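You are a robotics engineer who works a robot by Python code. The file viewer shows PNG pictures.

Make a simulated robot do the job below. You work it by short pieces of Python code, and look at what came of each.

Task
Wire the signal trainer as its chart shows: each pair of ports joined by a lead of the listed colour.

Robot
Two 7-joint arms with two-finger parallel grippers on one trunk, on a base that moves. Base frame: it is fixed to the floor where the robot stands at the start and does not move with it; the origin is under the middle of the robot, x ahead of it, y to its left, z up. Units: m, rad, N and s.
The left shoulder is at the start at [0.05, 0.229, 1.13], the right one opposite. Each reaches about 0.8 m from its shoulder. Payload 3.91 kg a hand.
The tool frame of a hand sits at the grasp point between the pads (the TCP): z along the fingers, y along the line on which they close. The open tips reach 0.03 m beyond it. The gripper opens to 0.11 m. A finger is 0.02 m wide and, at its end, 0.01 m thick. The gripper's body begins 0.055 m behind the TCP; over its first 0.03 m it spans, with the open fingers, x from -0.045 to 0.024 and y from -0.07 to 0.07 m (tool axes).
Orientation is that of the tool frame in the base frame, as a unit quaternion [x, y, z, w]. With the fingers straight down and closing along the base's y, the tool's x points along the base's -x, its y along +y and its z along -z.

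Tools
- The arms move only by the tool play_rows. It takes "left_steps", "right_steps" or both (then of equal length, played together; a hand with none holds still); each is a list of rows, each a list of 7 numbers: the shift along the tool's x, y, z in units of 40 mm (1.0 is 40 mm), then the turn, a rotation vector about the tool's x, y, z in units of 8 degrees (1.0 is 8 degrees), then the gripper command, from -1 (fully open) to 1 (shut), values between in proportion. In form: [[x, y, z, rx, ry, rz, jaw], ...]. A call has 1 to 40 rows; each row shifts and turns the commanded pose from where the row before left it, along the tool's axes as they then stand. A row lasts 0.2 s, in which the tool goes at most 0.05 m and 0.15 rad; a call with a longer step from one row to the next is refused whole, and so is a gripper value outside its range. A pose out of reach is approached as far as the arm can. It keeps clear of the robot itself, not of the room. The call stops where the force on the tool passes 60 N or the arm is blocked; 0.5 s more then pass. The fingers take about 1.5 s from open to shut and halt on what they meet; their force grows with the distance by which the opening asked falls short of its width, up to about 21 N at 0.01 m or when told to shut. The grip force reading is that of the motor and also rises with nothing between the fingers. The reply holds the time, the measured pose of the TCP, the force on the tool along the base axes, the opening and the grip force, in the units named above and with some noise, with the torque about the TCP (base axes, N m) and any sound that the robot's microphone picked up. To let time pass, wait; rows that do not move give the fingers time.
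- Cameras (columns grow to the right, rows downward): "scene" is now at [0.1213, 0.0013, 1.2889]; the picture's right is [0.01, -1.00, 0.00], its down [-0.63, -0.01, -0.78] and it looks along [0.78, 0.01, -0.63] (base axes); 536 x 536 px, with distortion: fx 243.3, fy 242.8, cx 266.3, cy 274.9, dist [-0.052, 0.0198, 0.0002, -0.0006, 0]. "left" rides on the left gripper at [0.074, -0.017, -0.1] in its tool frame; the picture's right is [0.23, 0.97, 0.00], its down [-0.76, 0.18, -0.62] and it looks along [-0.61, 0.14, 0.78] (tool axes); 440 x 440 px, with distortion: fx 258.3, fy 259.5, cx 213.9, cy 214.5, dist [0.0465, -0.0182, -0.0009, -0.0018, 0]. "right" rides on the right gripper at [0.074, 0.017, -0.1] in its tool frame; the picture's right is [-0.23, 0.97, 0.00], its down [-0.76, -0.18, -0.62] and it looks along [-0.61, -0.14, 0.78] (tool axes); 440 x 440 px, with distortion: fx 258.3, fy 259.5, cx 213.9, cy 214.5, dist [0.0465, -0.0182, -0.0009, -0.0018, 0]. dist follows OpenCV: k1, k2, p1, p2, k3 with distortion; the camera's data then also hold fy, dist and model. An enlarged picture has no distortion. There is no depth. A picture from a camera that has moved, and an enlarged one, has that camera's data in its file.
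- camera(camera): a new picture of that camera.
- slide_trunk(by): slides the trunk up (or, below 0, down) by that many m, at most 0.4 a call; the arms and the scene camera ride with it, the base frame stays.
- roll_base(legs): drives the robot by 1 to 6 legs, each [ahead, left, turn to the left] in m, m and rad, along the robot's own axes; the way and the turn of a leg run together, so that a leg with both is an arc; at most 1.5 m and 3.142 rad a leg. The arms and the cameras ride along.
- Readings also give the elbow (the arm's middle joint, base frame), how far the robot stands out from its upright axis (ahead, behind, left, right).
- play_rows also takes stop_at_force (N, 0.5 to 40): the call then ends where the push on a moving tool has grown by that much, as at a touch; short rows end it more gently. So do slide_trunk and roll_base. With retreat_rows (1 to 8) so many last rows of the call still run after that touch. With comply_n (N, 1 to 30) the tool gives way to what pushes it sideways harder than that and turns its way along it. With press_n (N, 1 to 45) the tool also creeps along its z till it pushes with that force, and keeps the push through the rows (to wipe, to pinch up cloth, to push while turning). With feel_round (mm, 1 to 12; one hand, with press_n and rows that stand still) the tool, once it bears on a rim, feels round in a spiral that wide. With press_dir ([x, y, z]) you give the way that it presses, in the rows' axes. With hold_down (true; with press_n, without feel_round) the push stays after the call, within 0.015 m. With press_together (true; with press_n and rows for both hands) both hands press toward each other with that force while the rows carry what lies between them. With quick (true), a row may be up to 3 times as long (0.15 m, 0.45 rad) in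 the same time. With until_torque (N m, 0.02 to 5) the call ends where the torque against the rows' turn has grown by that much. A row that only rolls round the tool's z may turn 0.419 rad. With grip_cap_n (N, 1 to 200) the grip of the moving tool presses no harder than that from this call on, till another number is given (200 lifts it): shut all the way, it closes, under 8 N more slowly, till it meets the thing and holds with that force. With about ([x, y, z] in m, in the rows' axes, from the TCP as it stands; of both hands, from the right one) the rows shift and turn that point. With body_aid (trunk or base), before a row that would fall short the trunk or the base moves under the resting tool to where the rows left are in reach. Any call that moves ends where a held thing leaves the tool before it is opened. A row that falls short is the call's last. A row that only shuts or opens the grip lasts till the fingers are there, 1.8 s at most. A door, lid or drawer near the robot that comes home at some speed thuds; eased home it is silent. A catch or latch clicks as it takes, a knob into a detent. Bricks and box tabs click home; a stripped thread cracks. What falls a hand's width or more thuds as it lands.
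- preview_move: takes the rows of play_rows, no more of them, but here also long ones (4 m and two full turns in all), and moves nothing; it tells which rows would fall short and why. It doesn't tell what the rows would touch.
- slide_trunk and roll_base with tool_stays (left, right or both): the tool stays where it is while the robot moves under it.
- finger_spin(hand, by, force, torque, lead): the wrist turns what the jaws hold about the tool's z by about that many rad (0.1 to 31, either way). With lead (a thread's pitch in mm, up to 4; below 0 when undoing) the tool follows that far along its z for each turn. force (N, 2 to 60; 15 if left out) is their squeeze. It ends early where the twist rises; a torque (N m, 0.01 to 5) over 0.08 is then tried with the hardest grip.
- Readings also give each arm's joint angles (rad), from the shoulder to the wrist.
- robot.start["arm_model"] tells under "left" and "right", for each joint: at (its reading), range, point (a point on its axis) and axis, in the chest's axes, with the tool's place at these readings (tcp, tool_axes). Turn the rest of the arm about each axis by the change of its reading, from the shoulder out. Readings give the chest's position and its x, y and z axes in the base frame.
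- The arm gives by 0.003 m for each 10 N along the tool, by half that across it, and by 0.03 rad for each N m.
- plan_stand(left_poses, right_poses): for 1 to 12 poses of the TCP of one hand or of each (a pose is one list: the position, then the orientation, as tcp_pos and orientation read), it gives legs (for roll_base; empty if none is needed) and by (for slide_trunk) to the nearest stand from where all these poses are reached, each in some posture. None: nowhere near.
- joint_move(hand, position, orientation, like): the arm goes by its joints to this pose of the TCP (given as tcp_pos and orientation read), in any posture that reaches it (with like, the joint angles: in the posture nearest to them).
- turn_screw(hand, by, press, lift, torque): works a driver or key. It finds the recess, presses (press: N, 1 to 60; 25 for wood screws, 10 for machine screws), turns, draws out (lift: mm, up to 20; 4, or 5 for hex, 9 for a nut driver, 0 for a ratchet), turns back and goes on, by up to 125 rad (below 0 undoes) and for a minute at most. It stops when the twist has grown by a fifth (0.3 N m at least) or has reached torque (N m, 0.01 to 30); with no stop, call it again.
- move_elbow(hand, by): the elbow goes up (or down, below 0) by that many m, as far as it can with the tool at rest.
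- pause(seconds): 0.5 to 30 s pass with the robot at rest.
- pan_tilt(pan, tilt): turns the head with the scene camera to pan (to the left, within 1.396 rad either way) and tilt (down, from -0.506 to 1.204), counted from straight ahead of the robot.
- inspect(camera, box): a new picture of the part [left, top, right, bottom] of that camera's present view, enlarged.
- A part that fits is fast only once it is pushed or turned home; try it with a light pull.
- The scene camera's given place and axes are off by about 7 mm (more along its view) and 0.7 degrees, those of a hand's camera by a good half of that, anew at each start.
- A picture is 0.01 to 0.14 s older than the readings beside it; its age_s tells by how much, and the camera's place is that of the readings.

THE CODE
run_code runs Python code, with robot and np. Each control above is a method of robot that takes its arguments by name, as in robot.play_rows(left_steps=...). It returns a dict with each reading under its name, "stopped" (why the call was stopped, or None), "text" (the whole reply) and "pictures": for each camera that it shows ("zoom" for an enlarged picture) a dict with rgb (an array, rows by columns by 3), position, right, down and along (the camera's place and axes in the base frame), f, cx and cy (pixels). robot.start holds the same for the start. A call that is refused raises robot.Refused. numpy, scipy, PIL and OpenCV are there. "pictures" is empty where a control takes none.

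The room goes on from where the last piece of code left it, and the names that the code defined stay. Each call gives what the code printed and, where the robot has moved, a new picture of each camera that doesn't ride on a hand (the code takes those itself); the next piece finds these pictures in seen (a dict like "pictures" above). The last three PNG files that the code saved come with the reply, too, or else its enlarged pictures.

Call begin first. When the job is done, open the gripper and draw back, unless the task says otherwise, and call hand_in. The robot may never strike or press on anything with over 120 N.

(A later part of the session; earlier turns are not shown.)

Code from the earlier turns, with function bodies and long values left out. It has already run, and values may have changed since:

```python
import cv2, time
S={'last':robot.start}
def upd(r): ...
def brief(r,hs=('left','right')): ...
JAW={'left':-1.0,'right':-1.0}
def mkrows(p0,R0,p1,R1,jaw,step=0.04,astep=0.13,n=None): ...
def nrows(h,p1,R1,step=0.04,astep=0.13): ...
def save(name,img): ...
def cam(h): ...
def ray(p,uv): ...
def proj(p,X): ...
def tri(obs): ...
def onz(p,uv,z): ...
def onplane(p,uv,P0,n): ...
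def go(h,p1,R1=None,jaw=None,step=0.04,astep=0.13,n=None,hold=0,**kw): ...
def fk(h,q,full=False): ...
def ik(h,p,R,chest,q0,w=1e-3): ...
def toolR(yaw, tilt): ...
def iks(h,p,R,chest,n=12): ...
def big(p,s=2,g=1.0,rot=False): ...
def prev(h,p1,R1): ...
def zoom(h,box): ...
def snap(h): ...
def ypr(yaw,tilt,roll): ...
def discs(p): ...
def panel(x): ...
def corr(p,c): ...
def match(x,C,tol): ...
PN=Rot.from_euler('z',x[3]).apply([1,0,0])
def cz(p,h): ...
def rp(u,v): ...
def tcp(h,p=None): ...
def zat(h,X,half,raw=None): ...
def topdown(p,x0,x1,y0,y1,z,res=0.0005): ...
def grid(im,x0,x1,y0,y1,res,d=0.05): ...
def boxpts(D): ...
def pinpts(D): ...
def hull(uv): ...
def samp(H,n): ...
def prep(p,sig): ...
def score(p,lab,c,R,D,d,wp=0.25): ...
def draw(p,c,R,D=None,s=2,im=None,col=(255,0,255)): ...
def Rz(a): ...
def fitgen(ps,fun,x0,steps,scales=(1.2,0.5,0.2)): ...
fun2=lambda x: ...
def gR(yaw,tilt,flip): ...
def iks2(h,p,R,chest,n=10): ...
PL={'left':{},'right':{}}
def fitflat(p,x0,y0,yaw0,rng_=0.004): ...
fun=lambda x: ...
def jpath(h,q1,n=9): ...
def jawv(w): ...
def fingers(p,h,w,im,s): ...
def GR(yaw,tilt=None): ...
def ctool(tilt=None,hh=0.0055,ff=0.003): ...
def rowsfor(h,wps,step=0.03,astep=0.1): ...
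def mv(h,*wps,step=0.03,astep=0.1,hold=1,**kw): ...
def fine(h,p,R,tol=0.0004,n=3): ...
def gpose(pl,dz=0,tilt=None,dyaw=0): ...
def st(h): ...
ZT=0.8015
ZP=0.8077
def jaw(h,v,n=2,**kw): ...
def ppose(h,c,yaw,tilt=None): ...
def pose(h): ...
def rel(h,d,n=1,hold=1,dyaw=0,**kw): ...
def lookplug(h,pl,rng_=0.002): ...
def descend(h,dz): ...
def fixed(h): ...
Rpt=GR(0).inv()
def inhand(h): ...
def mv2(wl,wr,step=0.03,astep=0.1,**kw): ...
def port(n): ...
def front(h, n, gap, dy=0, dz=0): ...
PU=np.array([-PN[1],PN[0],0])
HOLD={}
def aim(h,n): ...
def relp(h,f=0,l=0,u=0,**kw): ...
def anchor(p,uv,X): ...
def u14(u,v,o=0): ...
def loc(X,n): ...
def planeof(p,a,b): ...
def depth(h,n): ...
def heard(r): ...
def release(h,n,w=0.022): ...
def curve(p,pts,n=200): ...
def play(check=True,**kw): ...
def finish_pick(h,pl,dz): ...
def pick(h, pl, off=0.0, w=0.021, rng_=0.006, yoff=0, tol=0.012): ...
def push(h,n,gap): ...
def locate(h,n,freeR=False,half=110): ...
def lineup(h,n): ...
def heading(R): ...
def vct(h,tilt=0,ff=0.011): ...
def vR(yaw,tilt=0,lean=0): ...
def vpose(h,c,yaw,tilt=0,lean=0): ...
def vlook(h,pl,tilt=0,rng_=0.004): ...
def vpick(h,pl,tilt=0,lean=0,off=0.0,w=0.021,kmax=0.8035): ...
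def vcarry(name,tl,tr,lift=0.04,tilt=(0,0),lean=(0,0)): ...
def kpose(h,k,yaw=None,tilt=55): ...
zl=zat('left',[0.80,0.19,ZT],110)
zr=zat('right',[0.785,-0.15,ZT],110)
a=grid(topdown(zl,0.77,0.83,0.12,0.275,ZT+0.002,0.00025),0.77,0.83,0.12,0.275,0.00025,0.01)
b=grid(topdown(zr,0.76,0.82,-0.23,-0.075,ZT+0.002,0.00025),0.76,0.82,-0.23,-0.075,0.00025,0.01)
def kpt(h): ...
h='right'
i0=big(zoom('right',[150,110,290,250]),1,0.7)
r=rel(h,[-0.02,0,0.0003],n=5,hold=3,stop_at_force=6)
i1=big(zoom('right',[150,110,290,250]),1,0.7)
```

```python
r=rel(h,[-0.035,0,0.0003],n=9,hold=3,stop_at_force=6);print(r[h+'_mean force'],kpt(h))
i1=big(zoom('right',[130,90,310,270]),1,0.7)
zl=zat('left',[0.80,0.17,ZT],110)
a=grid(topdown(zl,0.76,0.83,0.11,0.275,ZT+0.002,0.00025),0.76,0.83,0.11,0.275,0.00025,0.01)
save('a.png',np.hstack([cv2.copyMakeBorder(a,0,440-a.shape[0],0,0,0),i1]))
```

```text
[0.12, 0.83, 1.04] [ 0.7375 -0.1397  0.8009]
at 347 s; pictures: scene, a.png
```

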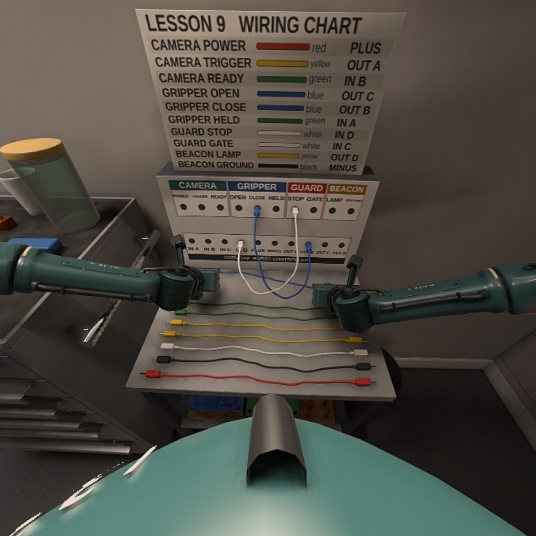

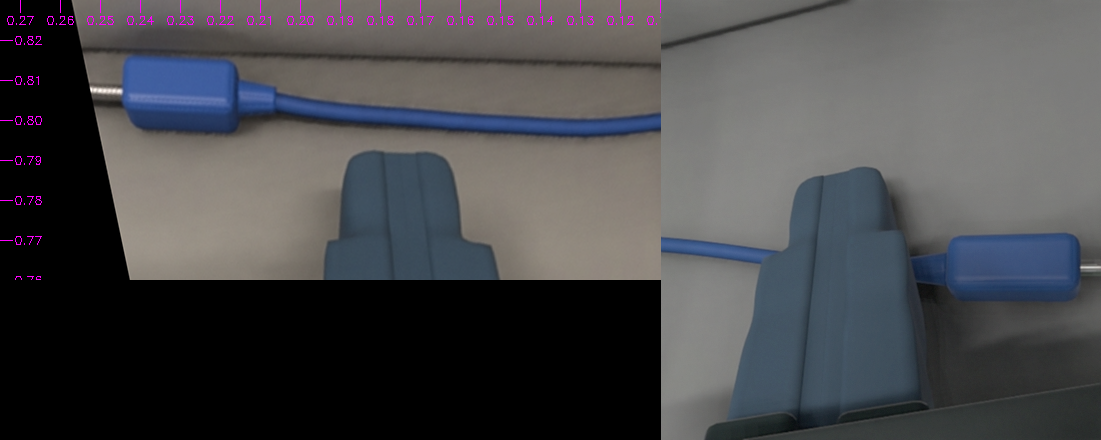

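```python
rel('right',[0.004,0,0.03],n=3)
h='left'
mv(h,kpose(h,(0.79,0.16,0.815)),step=0.01)
mv(h,kpose(h,(0.8040,0.16,0.812)),step=0.002,stop_at_force=2.5);print(kpt(h))
r=rel(h,[0,0,-0.016],n=16,hold=0,stop_at_force=1.5);print(bool(r['stopped']),kpt(h))
i0=big(zoom('left',[110,90,290,270]),1,0.8)
r=rel(h,[-0.02,0,0.0002],n=5,hold=3,stop_at_force=6);print(r[h+'_mean force'],kpt(h))
i1=big(zoom('left',[110,90,290,270]),1,0.8)
save('a.png',np.hstack([i0,i1]))
```

```text
[0.8039 0.1603 0.8116]
True [0.8044 0.1602 0.8021]
[0.04, 0.01, 0.2] [0.784  0.1602 0.802 ]
at 356 s; pictures: scene, a.png
```

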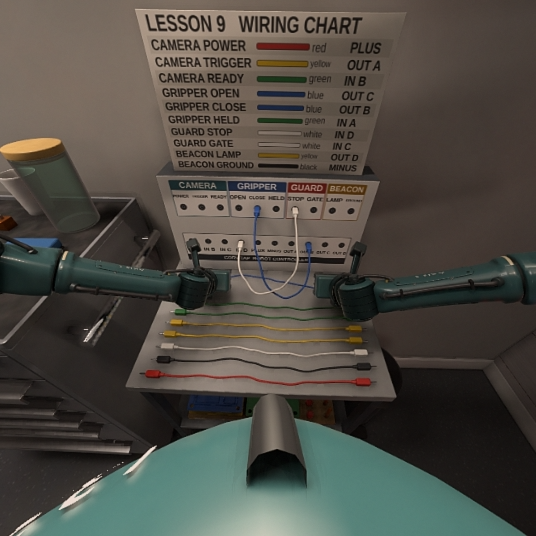

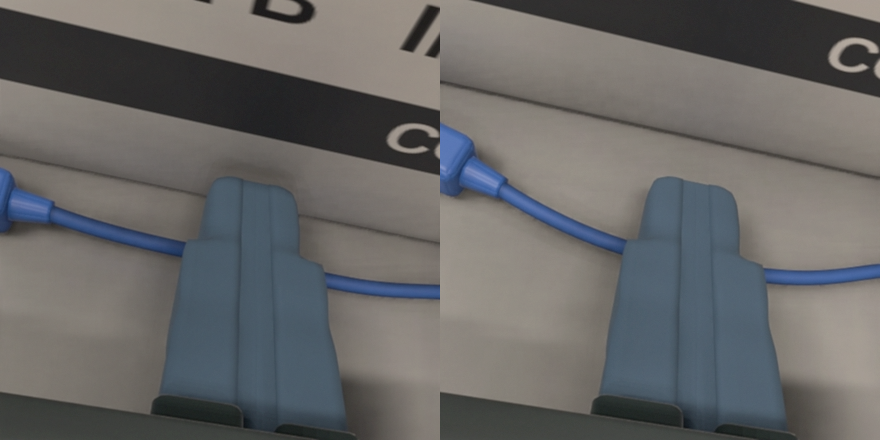

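```python
r=rel(h,[-0.008,0.022,-0.0012],n=6,hold=1,stop_at_force=6);print(kpt(h),r[h+'_wrist_force'])
i0=big(zoom('left',[110,90,290,270]),1,0.8)
r=rel(h,[-0.045,0.006,0],n=10,hold=3,stop_at_force=6);print(r[h+'_mean force'],kpt(h))
i1=big(zoom('left',[110,90,290,270]),1,0.8)
rel(h,[0.004,0,0.03],n=3)
mv2([kpose('left',(0.70,0.22,0.90))],[kpose('right',(0.70,-0.18,0.90))])
zl=zat('left',[0.73,0.2,ZT],110);zr=zat('right',[0.73,-0.16,ZT],110)
a=grid(topdown(zl,0.66,0.80,0.12,0.28,ZP,0.0004),0.66,0.80,0.12,0.28,0.0004,0.02);b=grid(topdown(zr,0.66,0.80,-0.24,-0.08,ZP,0.0004),0.66,0.80,-0.24,-0.08,0.0004,0.02)
save('a.png',np.hstack([a,b]))
```

```text
[0.776 0.182 0.803] [1.6, -1.2, 1.8]
[0.69, -0.15, 1.3] [0.7307 0.1876 0.8019]
at 363 s; pictures: scene, a.png
```

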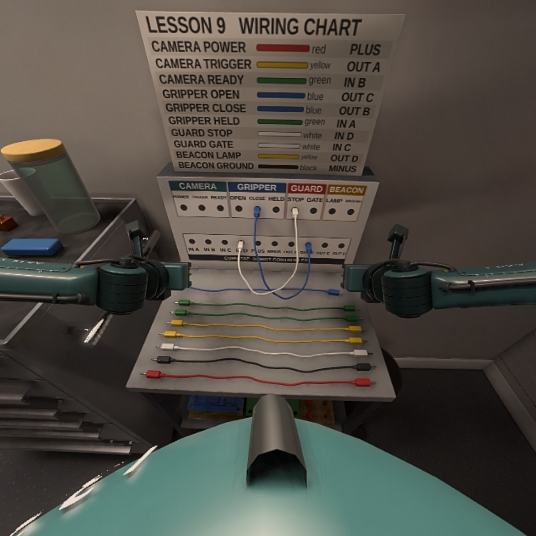

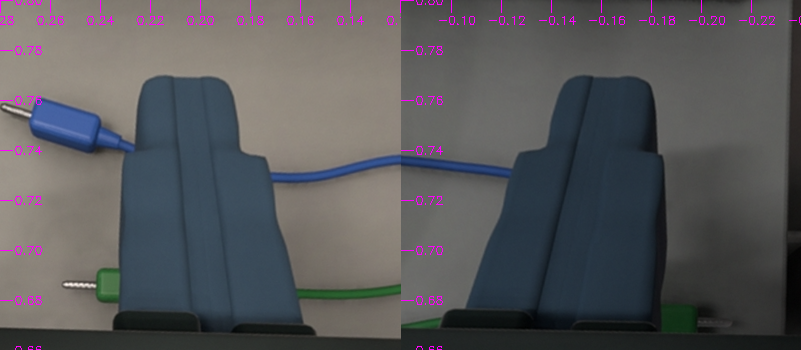

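```python
import itertools
L=[(7,2),(2,1),(5,0),(0,4),(1,6),(3,8),(8,9),(9,5)]
def cost(o):
    T=[(4,7),(6,3)];c=0;cs=[]
    for t,b in o:
        k=0
        for a,bb in T:
            k+={0:3,1:1.2}.get(abs(a-b),0)*(0.6 if b in(0,9) else 1)
            if min(a,bb)<b<max(a,bb): k+=0.3
        c+=k**1.5;cs.append(round(k,1));T.append((t,b))
    return c,cs
res=sorted((cost(o),o) for o in itertools.permutations(L))
for c,o in res[:6]: print(round(c[0],1),c[1],o)
for c,o in [x for x in res if x[1][0]==(7,2)][:4]: print(round(c[0],1),c[1],o)
```

```text
30.4 [0, 0, 3.6, 4.8, 1.2, 0.0, 3.9, 2.5] ((7, 2), (2, 1), (0, 4), (1, 6), (3, 8), (8, 9), (9, 5), (5, 0))
31.2 [0, 0, 4.8, 3.9, 1.2, 0.0, 3.9, 2.5] ((7, 2), (2, 1), (1, 6), (0, 4), (3, 8), (8, 9), (9, 5), (5, 0))
31.4 [0, 0, 3.6, 1.2, 0.0, 5.1, 3.9, 2.5] ((7, 2), (2, 1), (0, 4), (3, 8), (8, 9), (1, 6), (9, 5), (5, 0))
31.4 [0, 0, 3.6, 1.2, 5.1, 0.0, 3.9, 2.5] ((7, 2), (2, 1), (0, 4), (3, 8), (1, 6), (8, 9), (9, 5), (5, 0))
31.5 [0, 0, 3.6, 1.2, 0.0, 3.6, 5.4, 2.5] ((7, 2), (2, 1), (0, 4), (3, 8), (8, 9), (9, 5), (1, 6), (5, 0))
31.5 [3.3, 0.3, 1.5, 4.8, 1.2, 0.0, 3.9, 2.5] ((0, 4), (7, 2), (2, 1), (1, 6), (3, 8), (8, 9), (9, 5), (5, 0))
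30.4 [0, 0, 3.6, 4.8, 1.2, 0.0, 3.9, 2.5] ((7, 2), (2, 1), (0, 4), (1, 6), (3, 8), (8, 9), (9, 5), (5, 0))
31.2 [0, 0, 4.8, 3.9, 1.2, 0.0, 3.9, 2.5] ((7, 2), (2, 1), (1, 6), (0, 4), (3, 8), (8, 9), (9, 5), (5, 0))
31.4 [0, 0, 3.6, 1.2, 0.0, 5.1, 3.9, 2.5] ((7, 2), (2, 1), (0, 4), (3, 8), (8, 9), (1, 6), (9, 5), (5, 0))
31.4 [0, 0, 3.6, 1.2, 5.1, 0.0, 3.9, 2.5] ((7, 2), (2, 1), (0, 4), (3, 8), (1, 6), (8, 9), (9, 5), (5, 0))
at 363 s; pictures: none, as the robot has not moved
```

```python
def pickboth(name,offl=0,offr=0):
    h='left';pl=PL[h][name];ims=[]
    JAW[h]=jawv(0.021)
    mv(h,ppose(h,(max(0.61,pl[0]+0.04),0.23,0.93),25),ppose(h,(pl[0]+0.02,0.24,0.89),70),ppose(h,(pl[0],pl[1],ZP+0.06),pl[2]))
    pick(h,pl,off=offl);ims+=S['ims']
    mv(h,ppose(h,(pl[0]+0.015,pl[1]-0.02,0.86),60),ppose(h,(max(0.58,pl[0]+0.04),pl[1]-0.043,0.875),20))
    h='right';pl=PL[h][name]+[0,0.002,2];JAW[h]=jawv(0.021)
    mv(h,ppose(h,(max(0.61,pl[0]+0.04),-0.2,0.93),-25),ppose(h,(pl[0]+0.02,-0.19,0.89),-70),ppose(h,(pl[0],pl[1],ZP+0.06),pl[2]))
    pick(h,pl,off=offr);ims+=S['ims']
    save('a.png',np.hstack([cv2.resize(i,(260,260)) for i in ims]))
mv('right',ppose('right',(0.68,-0.22,0.98),0))
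pickboth('white2')
```

```text
left seen [ 0.5606  0.2324 90.6778] d [ -2.8   0.1 -22.4] dyaw 3.0 score 6.4
left seen [ 0.5602  0.2336 89.1094] d [ -0.8  -0.1 -13.9] dyaw -1.5 score 6.5
K z 0.8001 True
width 0.0118 21.2
inhand [2.1 0.2] 7.2
right seen [  0.552   -0.1775 -86.5003] d [ -2.5  -0.8 -20.4] dyaw 2.4 score 5.3
right seen [  0.5529  -0.1777 -86.7554] d [ -0.2  -0.1 -15.6] dyaw -0.5 score 5.6
K z 0.7997 True
width 0.012 20.5
inhand [0.9 0.4] 5.5
at 388 s; pictures: scene, a.png
```

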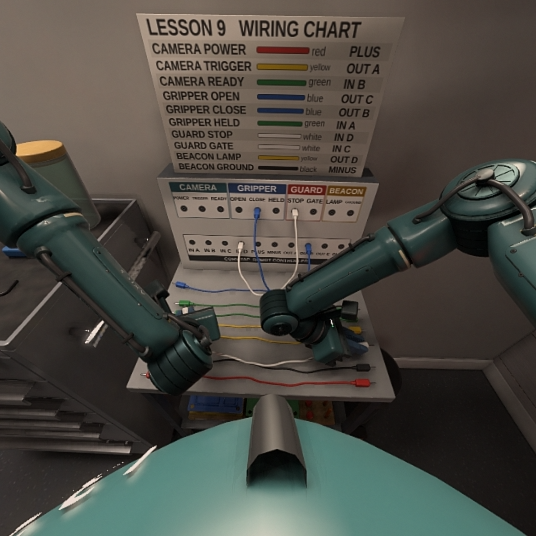

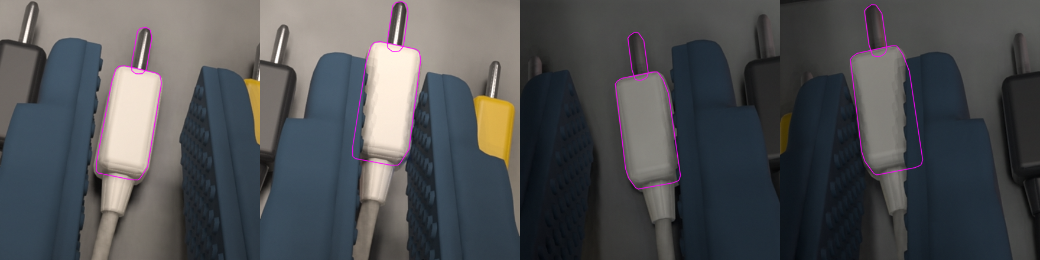

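```python
def insert(h,n):
    gap=lineup(h,n);ok=push(h,n,gap)
    if not ok: save('a.png',np.hstack(S['ims']+[big(zat(h,port(n)-PN*0.012,37),1,0.7)]));raise RuntimeError('not seated')
    zz=release(h,n);S['out']+=[cv2.resize(S['ims'][0],(300,300)),cv2.resize(big(zz,1,0.7),(300,300))]
    relp(h,-0.012,0,0.022,n=3)
S['out']=[]
mv2([ppose('left',(0.62,0.18,0.93),20),ppose('left',(0.67,0.17,0.98),5),front('left','B2',0.03,0.015,0.03),front('left','B2',0.012)],
    [ppose('right',(0.58,-0.13,0.92),-50),ppose('right',(0.66,-0.11,1.02),-10),ppose('right',(0.70,-0.08,1.03),0),None])
insert('left','B2')
relp('left',-0.015,0.02,0.03,n=4);mv('left',ppose('left',(0.68,0.21,1.02),0))
h='right';n='T7'
mv(h,front(h,n,0.04,0.003,0.01),front(h,n,0.012,0.0035))
insert(h,n)
relp(h,-0.04,0,0.02,n=3);mv(h,ppose(h,(0.68,-0.2,1.04),0))
save('a.png',np.hstack(S['out']))
```

```text
left B2 inhand [2.  0.3] port-tip (gap,left,up) mm [ 9.68  0.72 -1.34] rot [-0.2 -0.4  0.2] shift [-1.1 -0.  -0.4] sdz 0.08 inl 123/123
left B2 inhand [2.1 0.3] port-tip (gap,left,up) mm [ 4.88 -0.4  -0.16] rot [-0.2 -0.3  0.2] shift [-0.1  0.1 -1.4] sdz 0.09 inl 121/123
[(5.6, [-2.9, 0.6, 0.4], ''), (8.0, [-6.0, 1.7, 0.7], ''), (9.4, [-10.5, 2.2, 1.4], ''), (12.6, [-8.0, 1.5, 1.4], 'heard: snap'), (13.3, [-11.3, 2.0, 1.4], ''), (14.0, [-15.5, 3.0, 2.0], '')]
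pull [np.float64(4.29)] rest F [0.48 0.33 0.53] port rel. to nominal plug face [2.28 0.35 0.09] shift [-0.6 -0.5 -0.5] sdz 0.08 inl 107/107
right T7 inhand [0.9 0.5] port-tip (gap,left,up) mm [ 9.81 -2.51 -0.36] rot [0.2 0.1 0.4] shift [-1.3  4.4 -1.1] sdz 0.07 inl 122/122
right T7 inhand [0.9 0.5] port-tip (gap,left,up) mm [ 4.76 -0.51 -0.51] rot [0.2 0.2 0.3] shift [-1.4  3.4 -0.2] sdz 0.07 inl 121/121
[(4.6, [-2.9, -0.0, -0.8], ''), (7.6, [-5.8, -0.2, -0.1], ''), (9.0, [-10.8, -0.5, 0.4], ''), (13.1, [-8.2, -0.2, 0.4], 'heard: snap'), (13.4, [-10.2, 0.5, -0.0], ''), (13.3, [-14.9, 0.3, 0.4], '')]
pull [np.float64(2.6)] rest F [0.27 0.17 0.34] port rel. to nominal plug face [ 1.14  0.1  -0.16] shift [-1.1  3.2 -1.5] sdz 0.07 inl 101/102
at 428 s; pictures: scene, a.png
```

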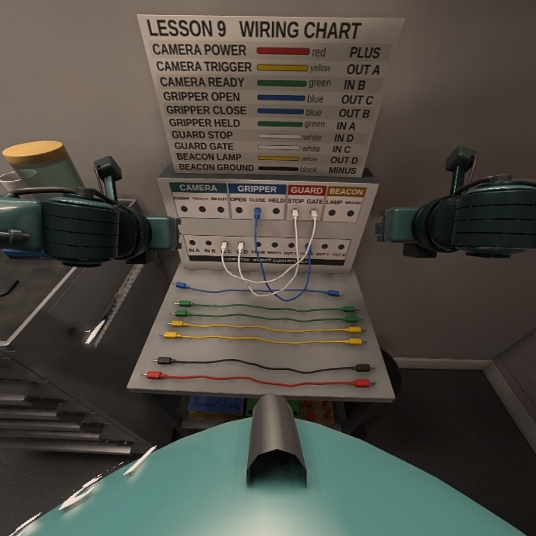

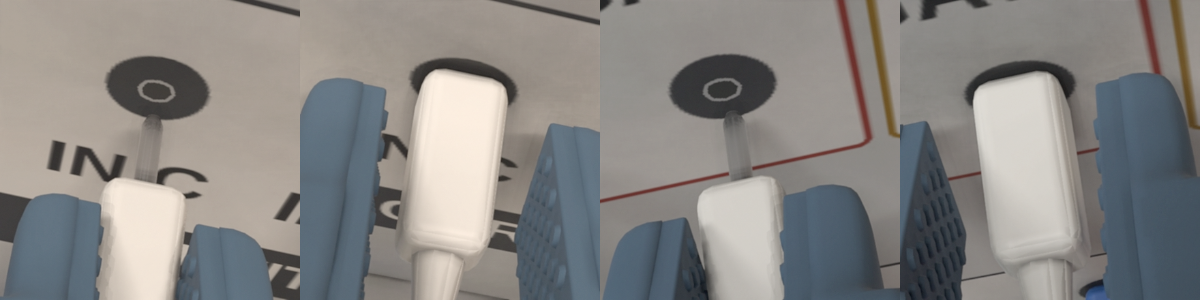

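```python
def vboth(name,leanl=0,leanr=0):
    a,b=PL['left'][name],PL['right'][name]
    JAW['left']=JAW['right']=jawv(0.021)
    mv2([vpose('left',(0.66,0.24,0.98),45,30),vpose('left',(a[0],max(a[1],0.23),0.90),a[2],0,leanl),vpose('left',(a[0],a[1],0.85),a[2],0,leanl)],
        [vpose('right',(0.66,-0.2,0.98),-45,30),vpose('right',(b[0],min(b[1],-0.19),0.90),b[2],0,leanr),vpose('right',(b[0],b[1],0.85),b[2],0,leanr)])
    S['ims']=[];vpick('left',a,lean=leanl);vpick('right',b,lean=leanr)
    cL=pose('left')[0]+pose('left')[1].apply(vct('left'));cR=pose('right')[0]+pose('right')[1].apply(vct('right'))
    return np.linalg.norm((cL-cR)[:2])
PL['right']['green2']+=[0,0.003,0];PL['right']['green1']+=[0,0.003,0]
sep=vboth('green2');print(sep);ims=S['ims']
vcarry('green2',(0.561,0.234,88.7),(0.552,0.234-sep+0.001,-91.3))
save('a.png',np.hstack([cv2.resize(i,(220,220)) for i in ims+S['ims']]))
```

```text
left seen [ 0.6852  0.2289 89.3461] d [ -2.1   0.3 -17.1] dyaw -0.8 score 5.4
K z 0.8002 False
Traceback (most recent call last):
  File "code66", line 11, in <module>
    sep=vboth('green2');print(sep);ims=S['ims']
  File "code66", line 7, in vboth
    S['ims']=[];vpick('left',a,lean=leanl);vpick('right',b,lean=leanr)
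                ~~~~~^^^^^^^^^^^^^^^^^^^^^
  File "code51", line 20, in vpick
    if kz>kmax or not r['stopped']: save('a.png',np.hstack([im,fixed(h)[1]['rgb']]));raise RuntimeError('no clean table touch')
                                                                                     ^^^^^^^^^^^^^^^^^^^^^^^^^^^^^^^^^^^^^^^^^^
RuntimeError: no clean table touch
at 437 s; pictures: scene, a.png
```

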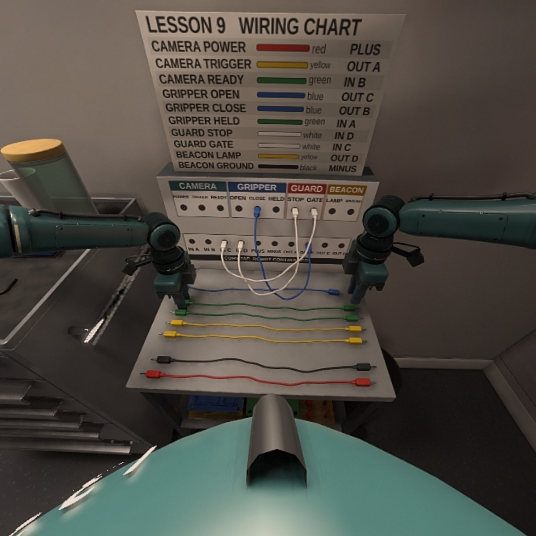

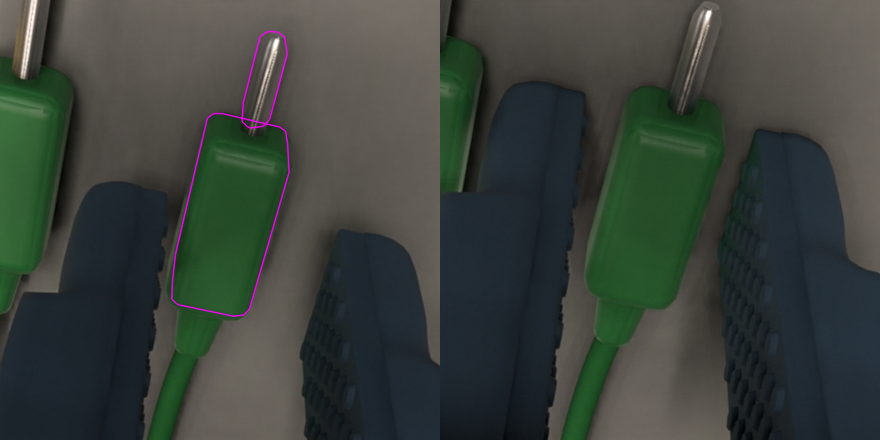

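```python
def vpick(h,pl,tilt=0,lean=0,off=0.0,w=0.021,kmax=0.8035):
    if abs(S['last'][h+'_width']-w)>0.0006: jaw(h,jawv(w),1)
    mv(h,vpose(h,(pl[0]+0.002,pl[1],ZP+0.018),pl[2],tilt,lean))
    x_,d,dy,s_,im=vlook(h,pl,tilt);print(h,'seen',x_,'d',np.round(d*1000,1),'dyaw %.1f score %.1f'%(dy,s_));S['ims'].append(im)
    if np.linalg.norm(x_[:2]-pl[:2])>0.01 or abs(dy)>14: save('a.png',im);raise RuntimeError('plug not where expected')
    rel(h,[d[0]+off,d[1],0])
    r=rel(h,[0,0,d[2]-0.007],n=16,hold=0,stop_at_force=2.0)
    P,R=pose(h);kz=min((P+R.apply([a,b,0.03]))[2] for a in(-.01,.01) for b in(-.018,.018));print('K z %.4f'%kz,bool(r['stopped']))
    if kz>kmax: save('a.png',np.hstack([im,fixed(h)[1]['rgb']]));raise RuntimeError('no clean table touch')
    rel(h,[0,0,0.001 if r['stopped'] else 0.002],hold=0)
    r=jaw(h,1.0,3);print('width',r[h+'_width'],r[h+'_grip_force']);S['ims'].append(fixed(h)[1]['rgb'])
    if not 0.0108<r[h+'_width']<0.0135: save('a.png',np.hstack(S['ims']));raise RuntimeError('bad width')
def vsep():
    cL=pose('left')[0]+pose('left')[1].apply(vct('left'));cR=pose('right')[0]+pose('right')[1].apply(vct('right'))
    return np.linalg.norm((cL-cR)[:2])
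rel('left',[0,0,0.0015]);r=jaw('left',1.0,3);print(r['left_width']);assert 0.011<r['left_width']<0.0135
S['ims']=[];vpick('right',PL['right']['green2']);sep=vsep();print(sep);ims=S['ims']
vcarry('green2',(0.561,0.234,88.7),(0.552,0.234-sep+0.001,-91.3))
save('a.png',np.hstack([cv2.resize(i,(220,220)) for i in ims+S['ims']]))
```

```text
0.0119
right seen [  0.6758  -0.1857 -91.2936] d [ -1.4  -0.3 -18.5] dyaw 0.4 score 5.3
K z 0.8003 True
width 0.0121 20.9
0.4145633062082473
left down True [0.5618 0.2333 0.8063] [0.2, -0.6, -0.4]
right down True [ 0.5506 -0.1799  0.807 ] [-0.4, -0.2, 0.1]
left green2 [ 0.5609  0.2322 87.9631] 5.5
right green2 [  0.5516  -0.1797 -91.4214] 5.4
at 456 s; pictures: scene, a.png
```

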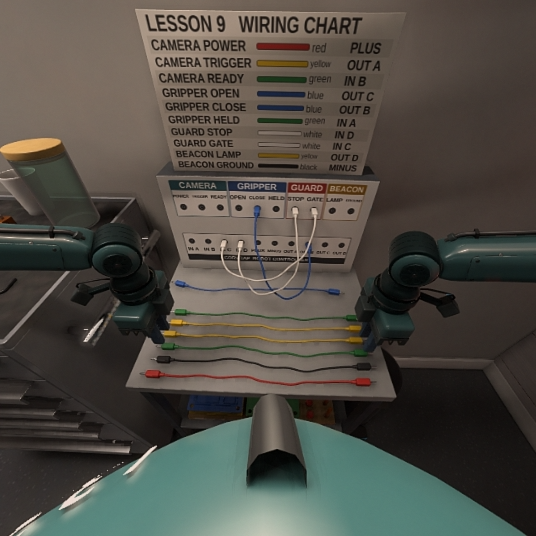

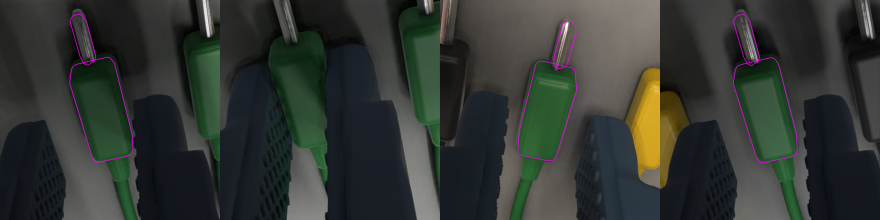

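```python
mv2([vpose('left',(0.60,0.24,0.92),45,35)],[vpose('right',(0.62,-0.21,0.93),-45,35)])
mv('right',ppose('right',(0.66,-0.22,0.98),0))
pickboth('green2')
S['out']=[]
mv2([ppose('left',(0.62,0.18,0.93),20),ppose('left',(0.67,0.19,0.98),5),front('left','B1',0.03,0.015,0.03),front('left','B1',0.012)],
    [ppose('right',(0.58,-0.13,0.92),-50),ppose('right',(0.66,-0.08,1.03),-10),ppose('right',(0.70,-0.02,1.05),0),None])
insert('left','B1')
relp('left',-0.015,0.02,0.03,n=4);mv('left',ppose('left',(0.70,0.24,1.02),0),ppose('left',(0.68,0.31,1.08),-10))
save('b.png',np.hstack(S['out']))
```

```text
left seen [ 0.5615  0.2326 90.0187] d [ -2.2  -0.1 -21.5] dyaw 2.1 score 7.1
left seen [ 0.5617  0.232  90.3119] d [ -0.6   1.  -15.2] dyaw -0.1 score 6.8
K z 0.8004 True
width 0.0118 21.3
inhand [-0.8  0.1] 7.3
right seen [  0.5529  -0.1791 -85.1213] d [ -2.6  -2.1 -21.2] dyaw 4.3 score 4.9
right seen [  0.5523  -0.1789 -85.4443] d [ -0.   -0.  -13.9] dyaw -0.1 score 5.6
K z 0.7997 True
width 0.0122 20.9
inhand [1.5 0.3] 5.4
left B1 inhand [-0.8  0.1] port-tip (gap,left,up) mm [12.72  2.72 -0.28] rot [ 0.2 -0.1  0.1] shift [-0.6  0.4 -0.8] sdz 0.09 inl 118/124
left B1 inhand [-0.8 -0.1] port-tip (gap,left,up) mm [ 5.25 -0.76 -0.41] rot [ 0.1 -0.  -0.1] shift [-1.   0.3  0. ] sdz 0.11 inl 118/124
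[(4.9, [-3.8, 0.1, 1.0], ''), (8.2, [-5.9, -1.2, 0.8], ''), (10.2, [-10.6, 1.0, 1.3], ''), (12.0, [-7.8, 1.2, -0.6], 'heard: snap'), (14.1, [-10.4, 1.3, -0.1], ''), (14.1, [-15.9, 2.4, 1.9], '')]
pull [] rest F [0.4  0.33 0.07] port rel. to nominal plug face [-0.6   0.18  0.02] shift [-0.3 -0.3 -0.2] sdz 0.08 inl 99/101
at 507 s; pictures: scene, a.png, b.png
```

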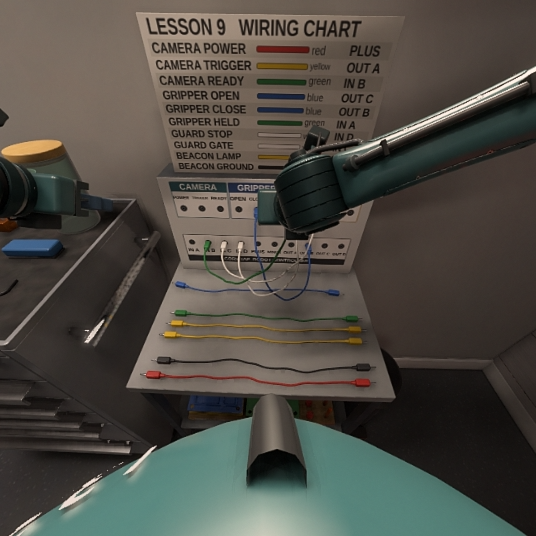

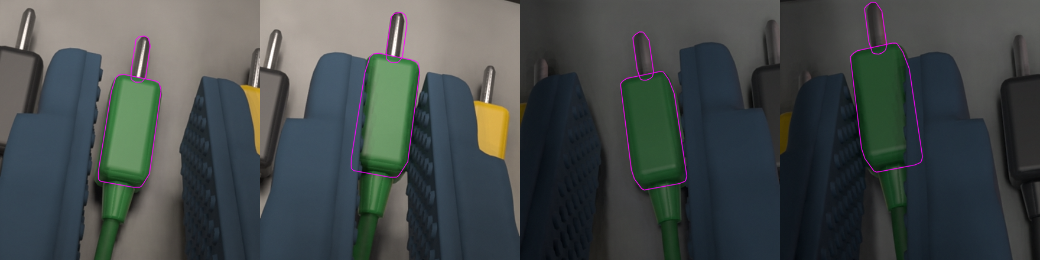

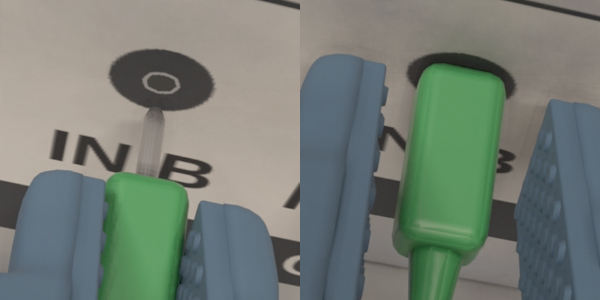

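```python
h='right';n='T2';S['out']=[]
mv(h,front(h,n,0.07,-0.06,0.05),front(h,n,0.04,0,0.015),front(h,n,0.012,0.001));st(h)
insert(h,n)
relp(h,-0.04,0,0.03,n=3);mv(h,ppose(h,(0.69,-0.03,1.06),0),ppose(h,(0.68,-0.2,1.04),0))
save('a.png',np.hstack(S['out']))
```

```text
right tcp [0.7562 0.1343 1.0169] F [0.2, 0.0, 0.5] [-0.18, -0.04, -0.25] w 0.0122 g 20.4 q [1.963, -0.206, -2.073, 1.318, 1.072, -1.145, -1.342] el [0.5101, -0.127, 1.2353]
right T2 inhand [1.4 0.4] port-tip (gap,left,up) mm [8.18 1.2  0.38] rot [ 0.2 -0.3  0.1] shift [-1.2  4.  -2.2] sdz 0.08 inl 144/144
right T2 inhand [1.4 0.4] port-tip (gap,left,up) mm [ 4.93  0.45 -0.78] rot [ 0.1 -0.4 -0. ] shift [-0.1  3.7 -0.7] sdz 0.09 inl 139/142
[(5.5, [-4.1, -0.7, 0.6], ''), (8.4, [-4.8, -0.9, 1.1], ''), (10.6, [-9.4, -1.2, 1.4], ''), (13.0, [-8.3, -2.2, 0.9], 'heard: snap'), (14.3, [-9.2, -2.2, 0.7], ''), (14.2, [-14.6, -3.3, 0.7], '')]
pull [] rest F [0.25 0.15 0.52] port rel. to nominal plug face [ 1.79  0.09 -0.24] shift [-0.2  4.7 -0.7] sdz 0.07 inl 122/125
at 528 s; pictures: scene, a.png
```

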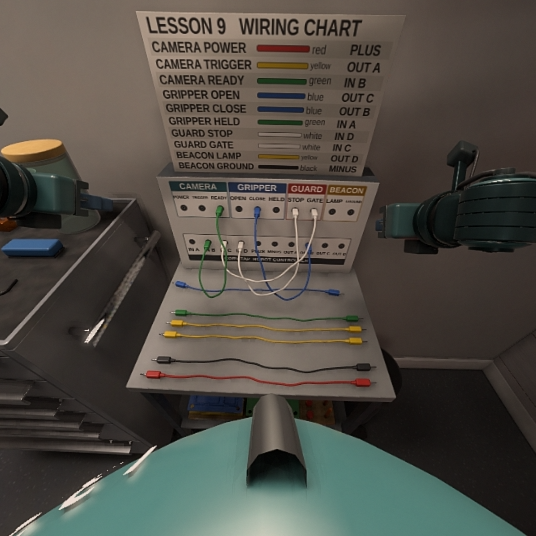

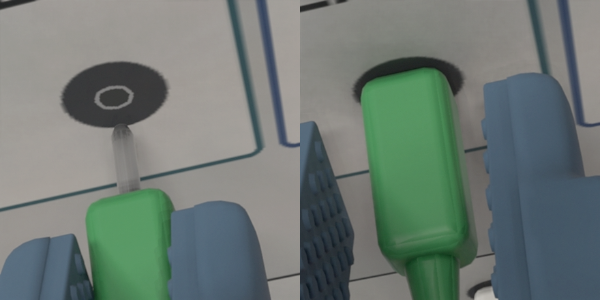

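```python
zs=zat('scene',[0.73,-0.15,ZP],40)
g=onz(cz(seen['scene'],'scene'),[(334,293)],ZP)[0];print(g)
x_,s_,im=fitflat(zs,g[0],g[1],-100,0.006);print(x_,s_);PL['right']['blue2']=x_
zs=zat('scene',[0.749,0.254,ZP],40);x_,s_,im2=fitflat(zs,0.749,0.254,73,0.006);print(x_,s_);PL['left']['blue2']=x_
save('b.png',cv2.resize(np.hstack([im2,im]),None,fx=0.6,fy=0.6))
```

```text
[ 0.7236 -0.1595  0.8077]
[   0.7255   -0.1588 -101.3597] 6.489192962646484
[ 0.7478  0.2522 73.9281] 7.785921573638916
at 528 s; pictures: b.png
```

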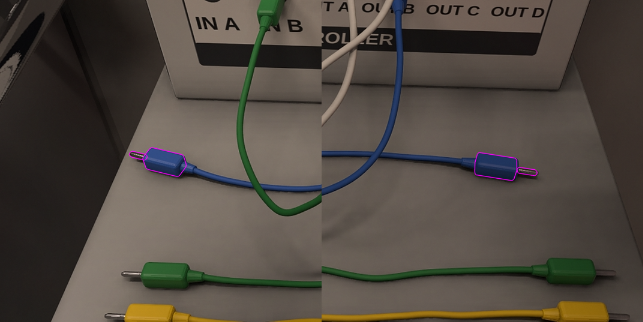

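```python
PL['right']['blue2']+=[0,0.002,0]
sep=vboth('blue2');print(sep);ims=S['ims']
vcarry('blue2',(0.561,0.234,88.7),(0.552,0.234-0.412,-91.3),lift=0.033)
save('a.png',np.hstack([cv2.resize(i,(220,220)) for i in ims+S['ims']]))
```

```text
left seen [ 0.7506  0.2545 73.9244] d [  0.    3.4 -16.7] dyaw -0.0 score 5.7
K z 0.8003 True
width 0.0121 20.6
right seen [   0.7281   -0.1572 -101.9125] d [  1.1   0.1 -18.9] dyaw -0.4 score 4.9
K z 0.8009 True
width 0.0118 21.1
0.4134726910448695
left down True [0.5611 0.2343 0.8056] [0.1, -0.3, 1.1]
right down True [ 0.5525 -0.1774  0.8069] [-0.5, 0.0, 0.2]
left blue2 [ 0.5623  0.2356 90.3154] 5.5
right blue2 [  0.5531  -0.1759 -90.5916] 5.4
at 558 s; pictures: scene, a.png
```

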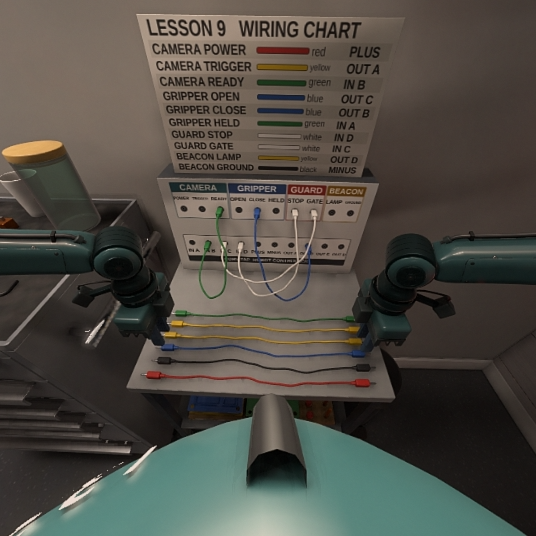

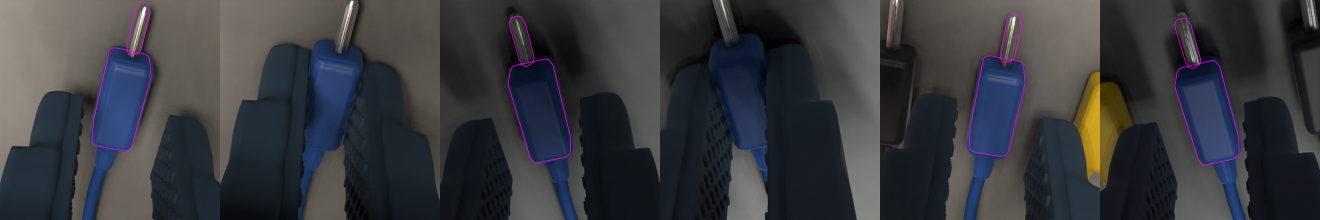

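```python
mv2([vpose('left',(0.60,0.24,0.92),45,35)],[vpose('right',(0.62,-0.21,0.93),-45,35)])
mv('right',ppose('right',(0.66,-0.22,0.98),0))
PL['right']['red']+=[0,0.002,0]
pickboth('red')
for h in('left','right'): HOLD[h]=inhand(h)[3]
```

```text
left seen [ 0.4986  0.2463 88.8022] d [ -4.7  -0.1 -22.7] dyaw -0.1 score 6.6
left seen [ 0.4996  0.2445 89.3572] d [ -0.1   0.4 -14.1] dyaw 0.5 score 8.2
K z 0.8007 True
width 0.0119 21.0
inhand [ 0.9 -0.1] 8.3
right seen [  0.4901  -0.167  -91.5117] d [ -4.9   0.5 -21.5] dyaw -2.0 score 5.1
right seen [  0.4893  -0.1656 -91.565 ] d [  0.1  -0.4 -14.6] dyaw -0.1 score 6.1
K z 0.7999 True
width 0.012 21.0
inhand [1.5 0.5] 6.1
at 588 s; pictures: scene, a.png
```

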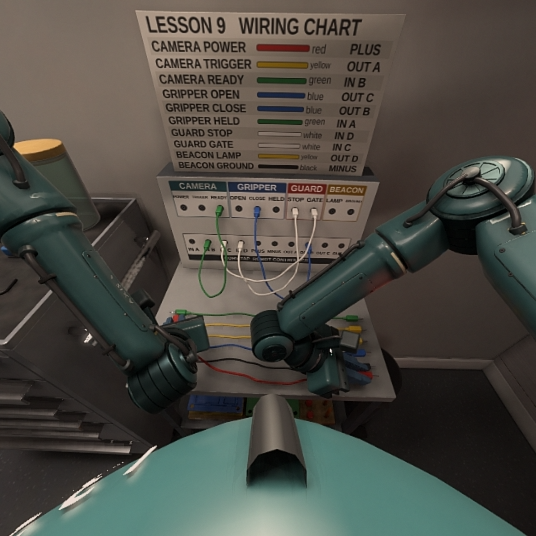

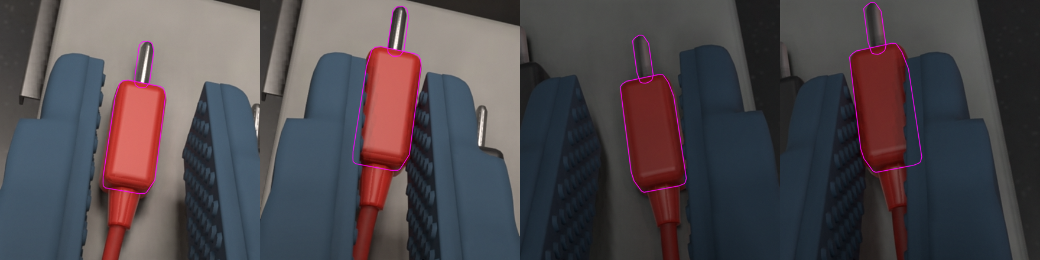

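```python
mv2([ppose('left',(0.61,0.19,0.93),20),ppose('left',(0.67,0.21,1.0),5),ppose('left',(0.70,0.22,1.03),0)],
    [ppose('right',(0.55,-0.12,0.92),-50),ppose('right',(0.66,-0.06,1.03),-10),front('right','B4',0.04,-0.032,0.135)])
h='right';n='B4'
i0=cam(h)['rgb']
mv(h,front(h,n,0.035,-0.032,0.06),front(h,n,0.018,-0.032,0.01),step=0.008,stop_at_force=5);st(h)
save('a.png',np.hstack([i0,cam(h)['rgb'],cam('left')['rgb']]))
```

```text
right tcp [0.746  0.0142 0.9291] F [0.2, 0.5, -0.6] [0.3, 0.11, 0.16] w 0.012 g 21.1 q [1.866, 0.098, -2.22, 1.689, 0.73, -1.127, -1.094] el [0.5291, -0.2254, 1.2122]
at 598 s; pictures: scene, a.png
```

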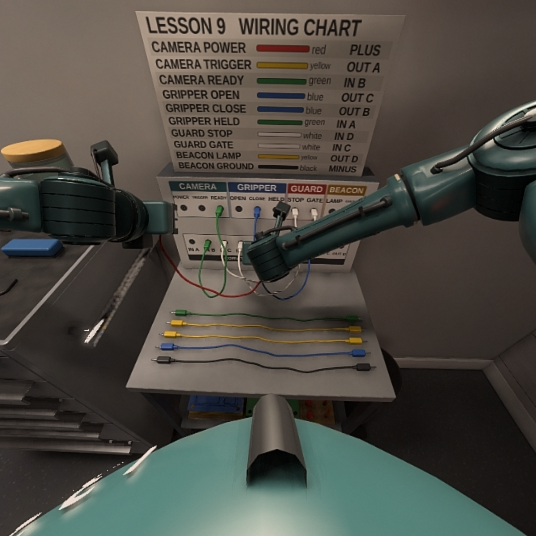

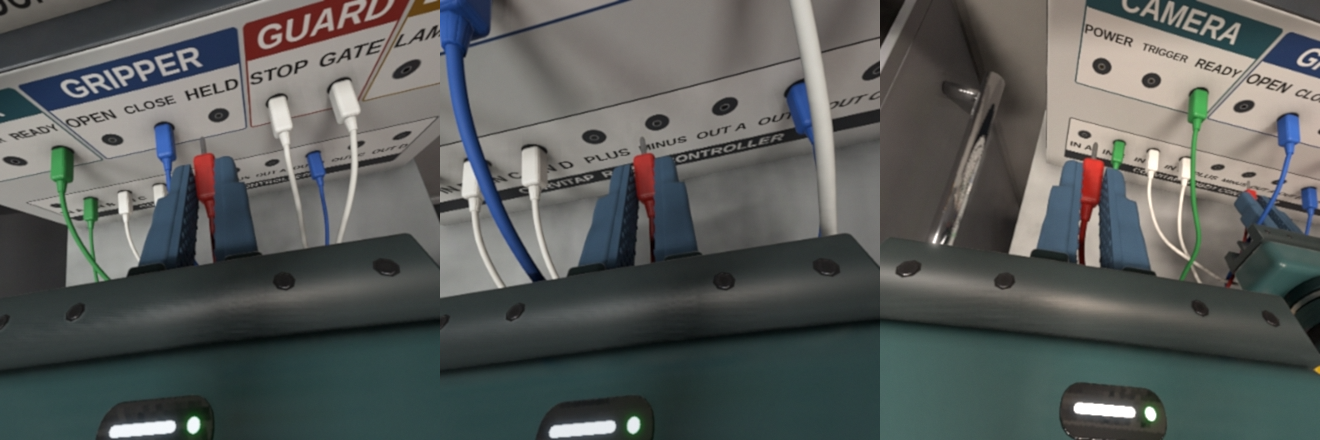

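```python
KEEP={'left':False,'right':True}
def aim(h,n):
    x_,s_,im,c=inhand(h)
    if KEEP[h] and np.linalg.norm(c-HOLD[h])>0.0008: print('in-hand fit differs',np.round(x_*1000,1));c=HOLD[h]
    HOLD[h]=c
    pt,R,info,z,t=locate(h,n)
    tip=c+Rpt.apply([0.027,0,0]);e=R.apply(pt-tip)
    e3=np.array([e@PN,e@PU,e[2]]);print(h,n,'inhand',np.round(x_*1000,1),'port-tip',np.round(e3*1000,2),info)
    return e3,im,z
mv(h,front(h,n,0.012,0.001,0),step=0.006,stop_at_force=5);st(h)
gap=lineup(h,n)
save('a.png',np.hstack([cam(h)['rgb']]+S['ims']))
```

```text
right tcp [0.7518 0.0456 0.9206] F [0.8, -0.4, 0.1] [0.3, 0.11, 0.16] w 0.012 g 20.9 q [1.817, 0.005, -2.197, 1.573, 0.757, -1.131, -1.121] el [0.5333, -0.1951, 1.1931]
right B4 inhand [1.4 0.4] port-tip [10.63  1.54 -2.62] shift [-0.7  3.1 -1.6] sdz 0.07 inl 118/118
right B4 inhand [1.5 0.5] port-tip [ 4.53 -0.35  0.35] shift [-1.   4.2 -0.6] sdz 0.07 inl 118/118
at 601 s; pictures: scene, a.png
```

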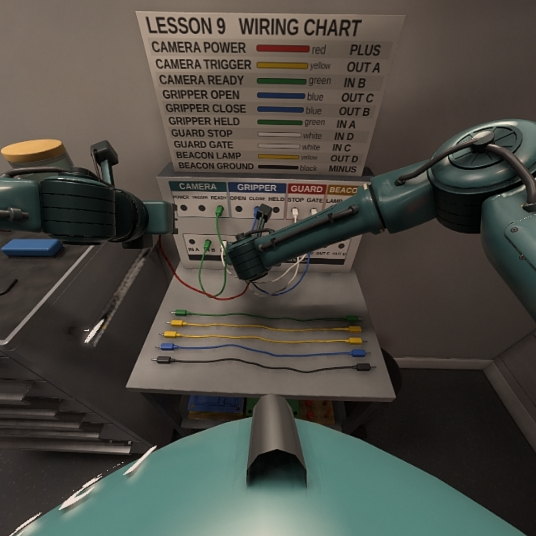

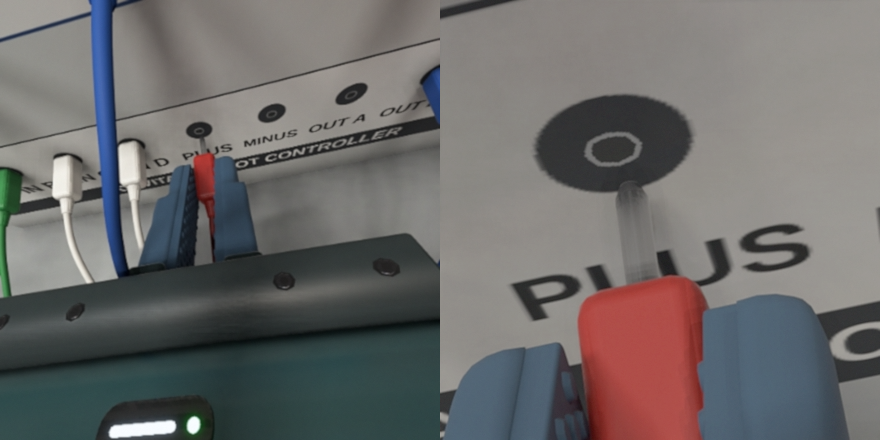

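```python
S['out']=[]
def seat(h,n,gap):
    ok=push(h,n,gap)
    if not ok: save('a.png',np.hstack(S['ims']+[big(zat(h,port(n)-PN*0.012,37),1,0.7)]));raise RuntimeError('not seated')
    zz=release(h,n);S['out']+=[cv2.resize(big(zz,1,0.7),(300,300))]
    relp(h,-0.012,0,0.022,n=3)
def relsafe(h,f,l,u,n=6):
    r=relp(h,f,l,u,n=n,stop_at_force=4)
    if r['stopped']: raise RuntimeError('snag '+str(r[h+'_wrist_force']))
seat(h,n,gap)
relsafe(h,-0.025,-0.03,0.025);relsafe(h,-0.03,0,0.10,10);mv(h,ppose(h,(0.68,-0.2,1.05),0))
h='left';n='T0'
mv(h,front(h,n,0.04,0,0.01),front(h,n,0.012))
insert(h,n)
relp(h,-0.04,0,0.03,n=3);mv(h,ppose(h,(0.68,0.26,1.06),0))
save('a.png',np.hstack(S['out']))
```

```text
[(5.9, [-2.6, 1.2, 1.6], ''), (8.5, [-5.8, 0.6, 1.8], ''), (9.4, [-10.7, -0.4, 2.5], ''), (12.7, [-8.5, -0.3, 2.2], 'heard: snap'), (13.3, [-10.3, -0.6, 2.9], ''), (13.6, [-14.8, -1.8, 3.0], '')]
pull [np.float64(1.93)] rest F [0.   1.71 2.86] port rel. to nominal plug face [1.77 0.1  0.  ] shift [ 0.8  5.1 -0.6] sdz 0.07 inl 102/104
left T0 inhand [ 0.8 -0. ] port-tip [11.69  1.32  1.29] shift [-1.   0.1  0.2] sdz 0.16 inl 96/96
left T0 inhand [ 0.7 -0. ] port-tip [ 4.26  0.19 -0.36] shift [ 0.3  0.4 -0.2] sdz 0.15 inl 93/94
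[(6.1, [-2.8, 0.4, 0.1], ''), (8.4, [-5.6, 1.0, 1.7], ''), (10.4, [-10.0, 1.6, 0.9], ''), (13.4, [-8.3, 1.2, 0.4], 'heard: snap'), (14.3, [-10.4, 1.9, 0.9], ''), (14.6, [-16.0, 2.2, 1.0], '')]
pull [np.float64(3.98)] rest F [ 0.37 -0.23  0.18] port rel. to nominal plug face [ 1.17  0.1  -0.44] shift [-0.4 -0.4 -0. ] sdz 0.15 inl 77/78
at 641 s; pictures: scene, a.png
```

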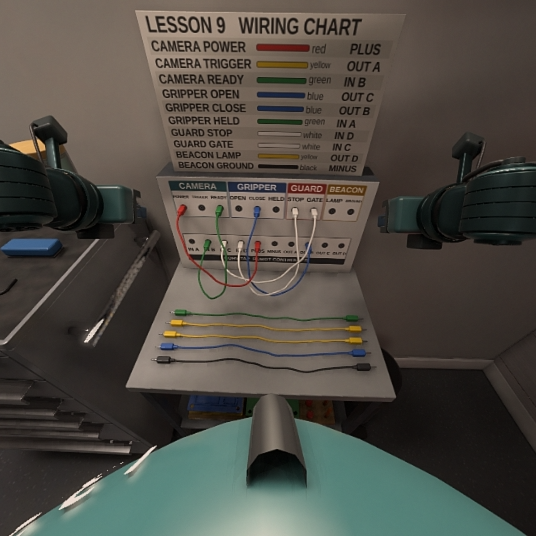

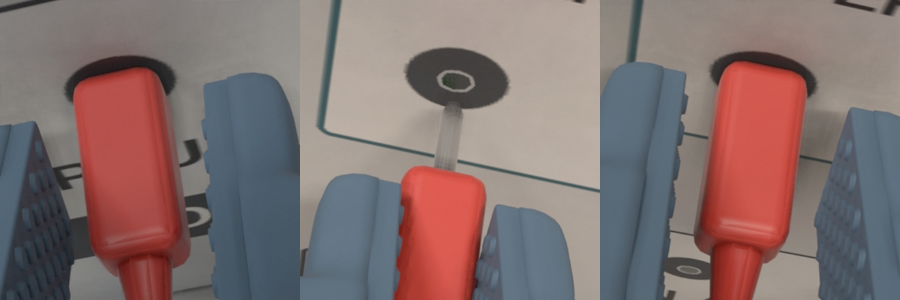

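```python
a,b=PL['left']['green1'],PL['right']['green1']
JAW['left']=JAW['right']=jawv(0.021)
mv2([vpose('left',(0.63,0.25,0.99),45,30),vpose('left',(0.62,0.24,0.90),a[2]),vpose('left',(a[0],a[1],0.85),a[2])],
    [vpose('right',(0.63,-0.21,0.99),-45,30),vpose('right',(0.63,-0.19,0.90),b[2]),vpose('right',(b[0],b[1],0.85),b[2])])
S['ims']=[];vpick('left',a);vpick('right',b);sep=vsep();print(sep);ims=S['ims']
vcarry('green1',(0.501,0.238,88.7),(0.492,0.238-sep+0.001,-91.3),lift=0.038)
save('a.png',np.hstack([cv2.resize(i,(220,220)) for i in ims+S['ims']]))
```

```text
left seen [ 0.6545  0.2289 87.1312] d [ -1.    0.4 -18.3] dyaw -3.3 score 5.2
K z 0.8008 True
width 0.0119 20.6
right seen [  0.6447  -0.1845 -91.5573] d [ -0.9   0.5 -18.5] dyaw -0.1 score 5.3
K z 0.8001 True
width 0.0121 20.9
0.41169779131827855
left down True [0.5019 0.2388 0.8065] [-0.3, -0.9, 0.2]
right down True [ 0.4917 -0.1754  0.8066] [-0.9, 0.4, -0.1]
left green1 [ 0.5018  0.2378 86.8085] 5.4
right green1 [  0.492   -0.1781 -91.2149] 5.3
at 669 s; pictures: scene, a.png
```

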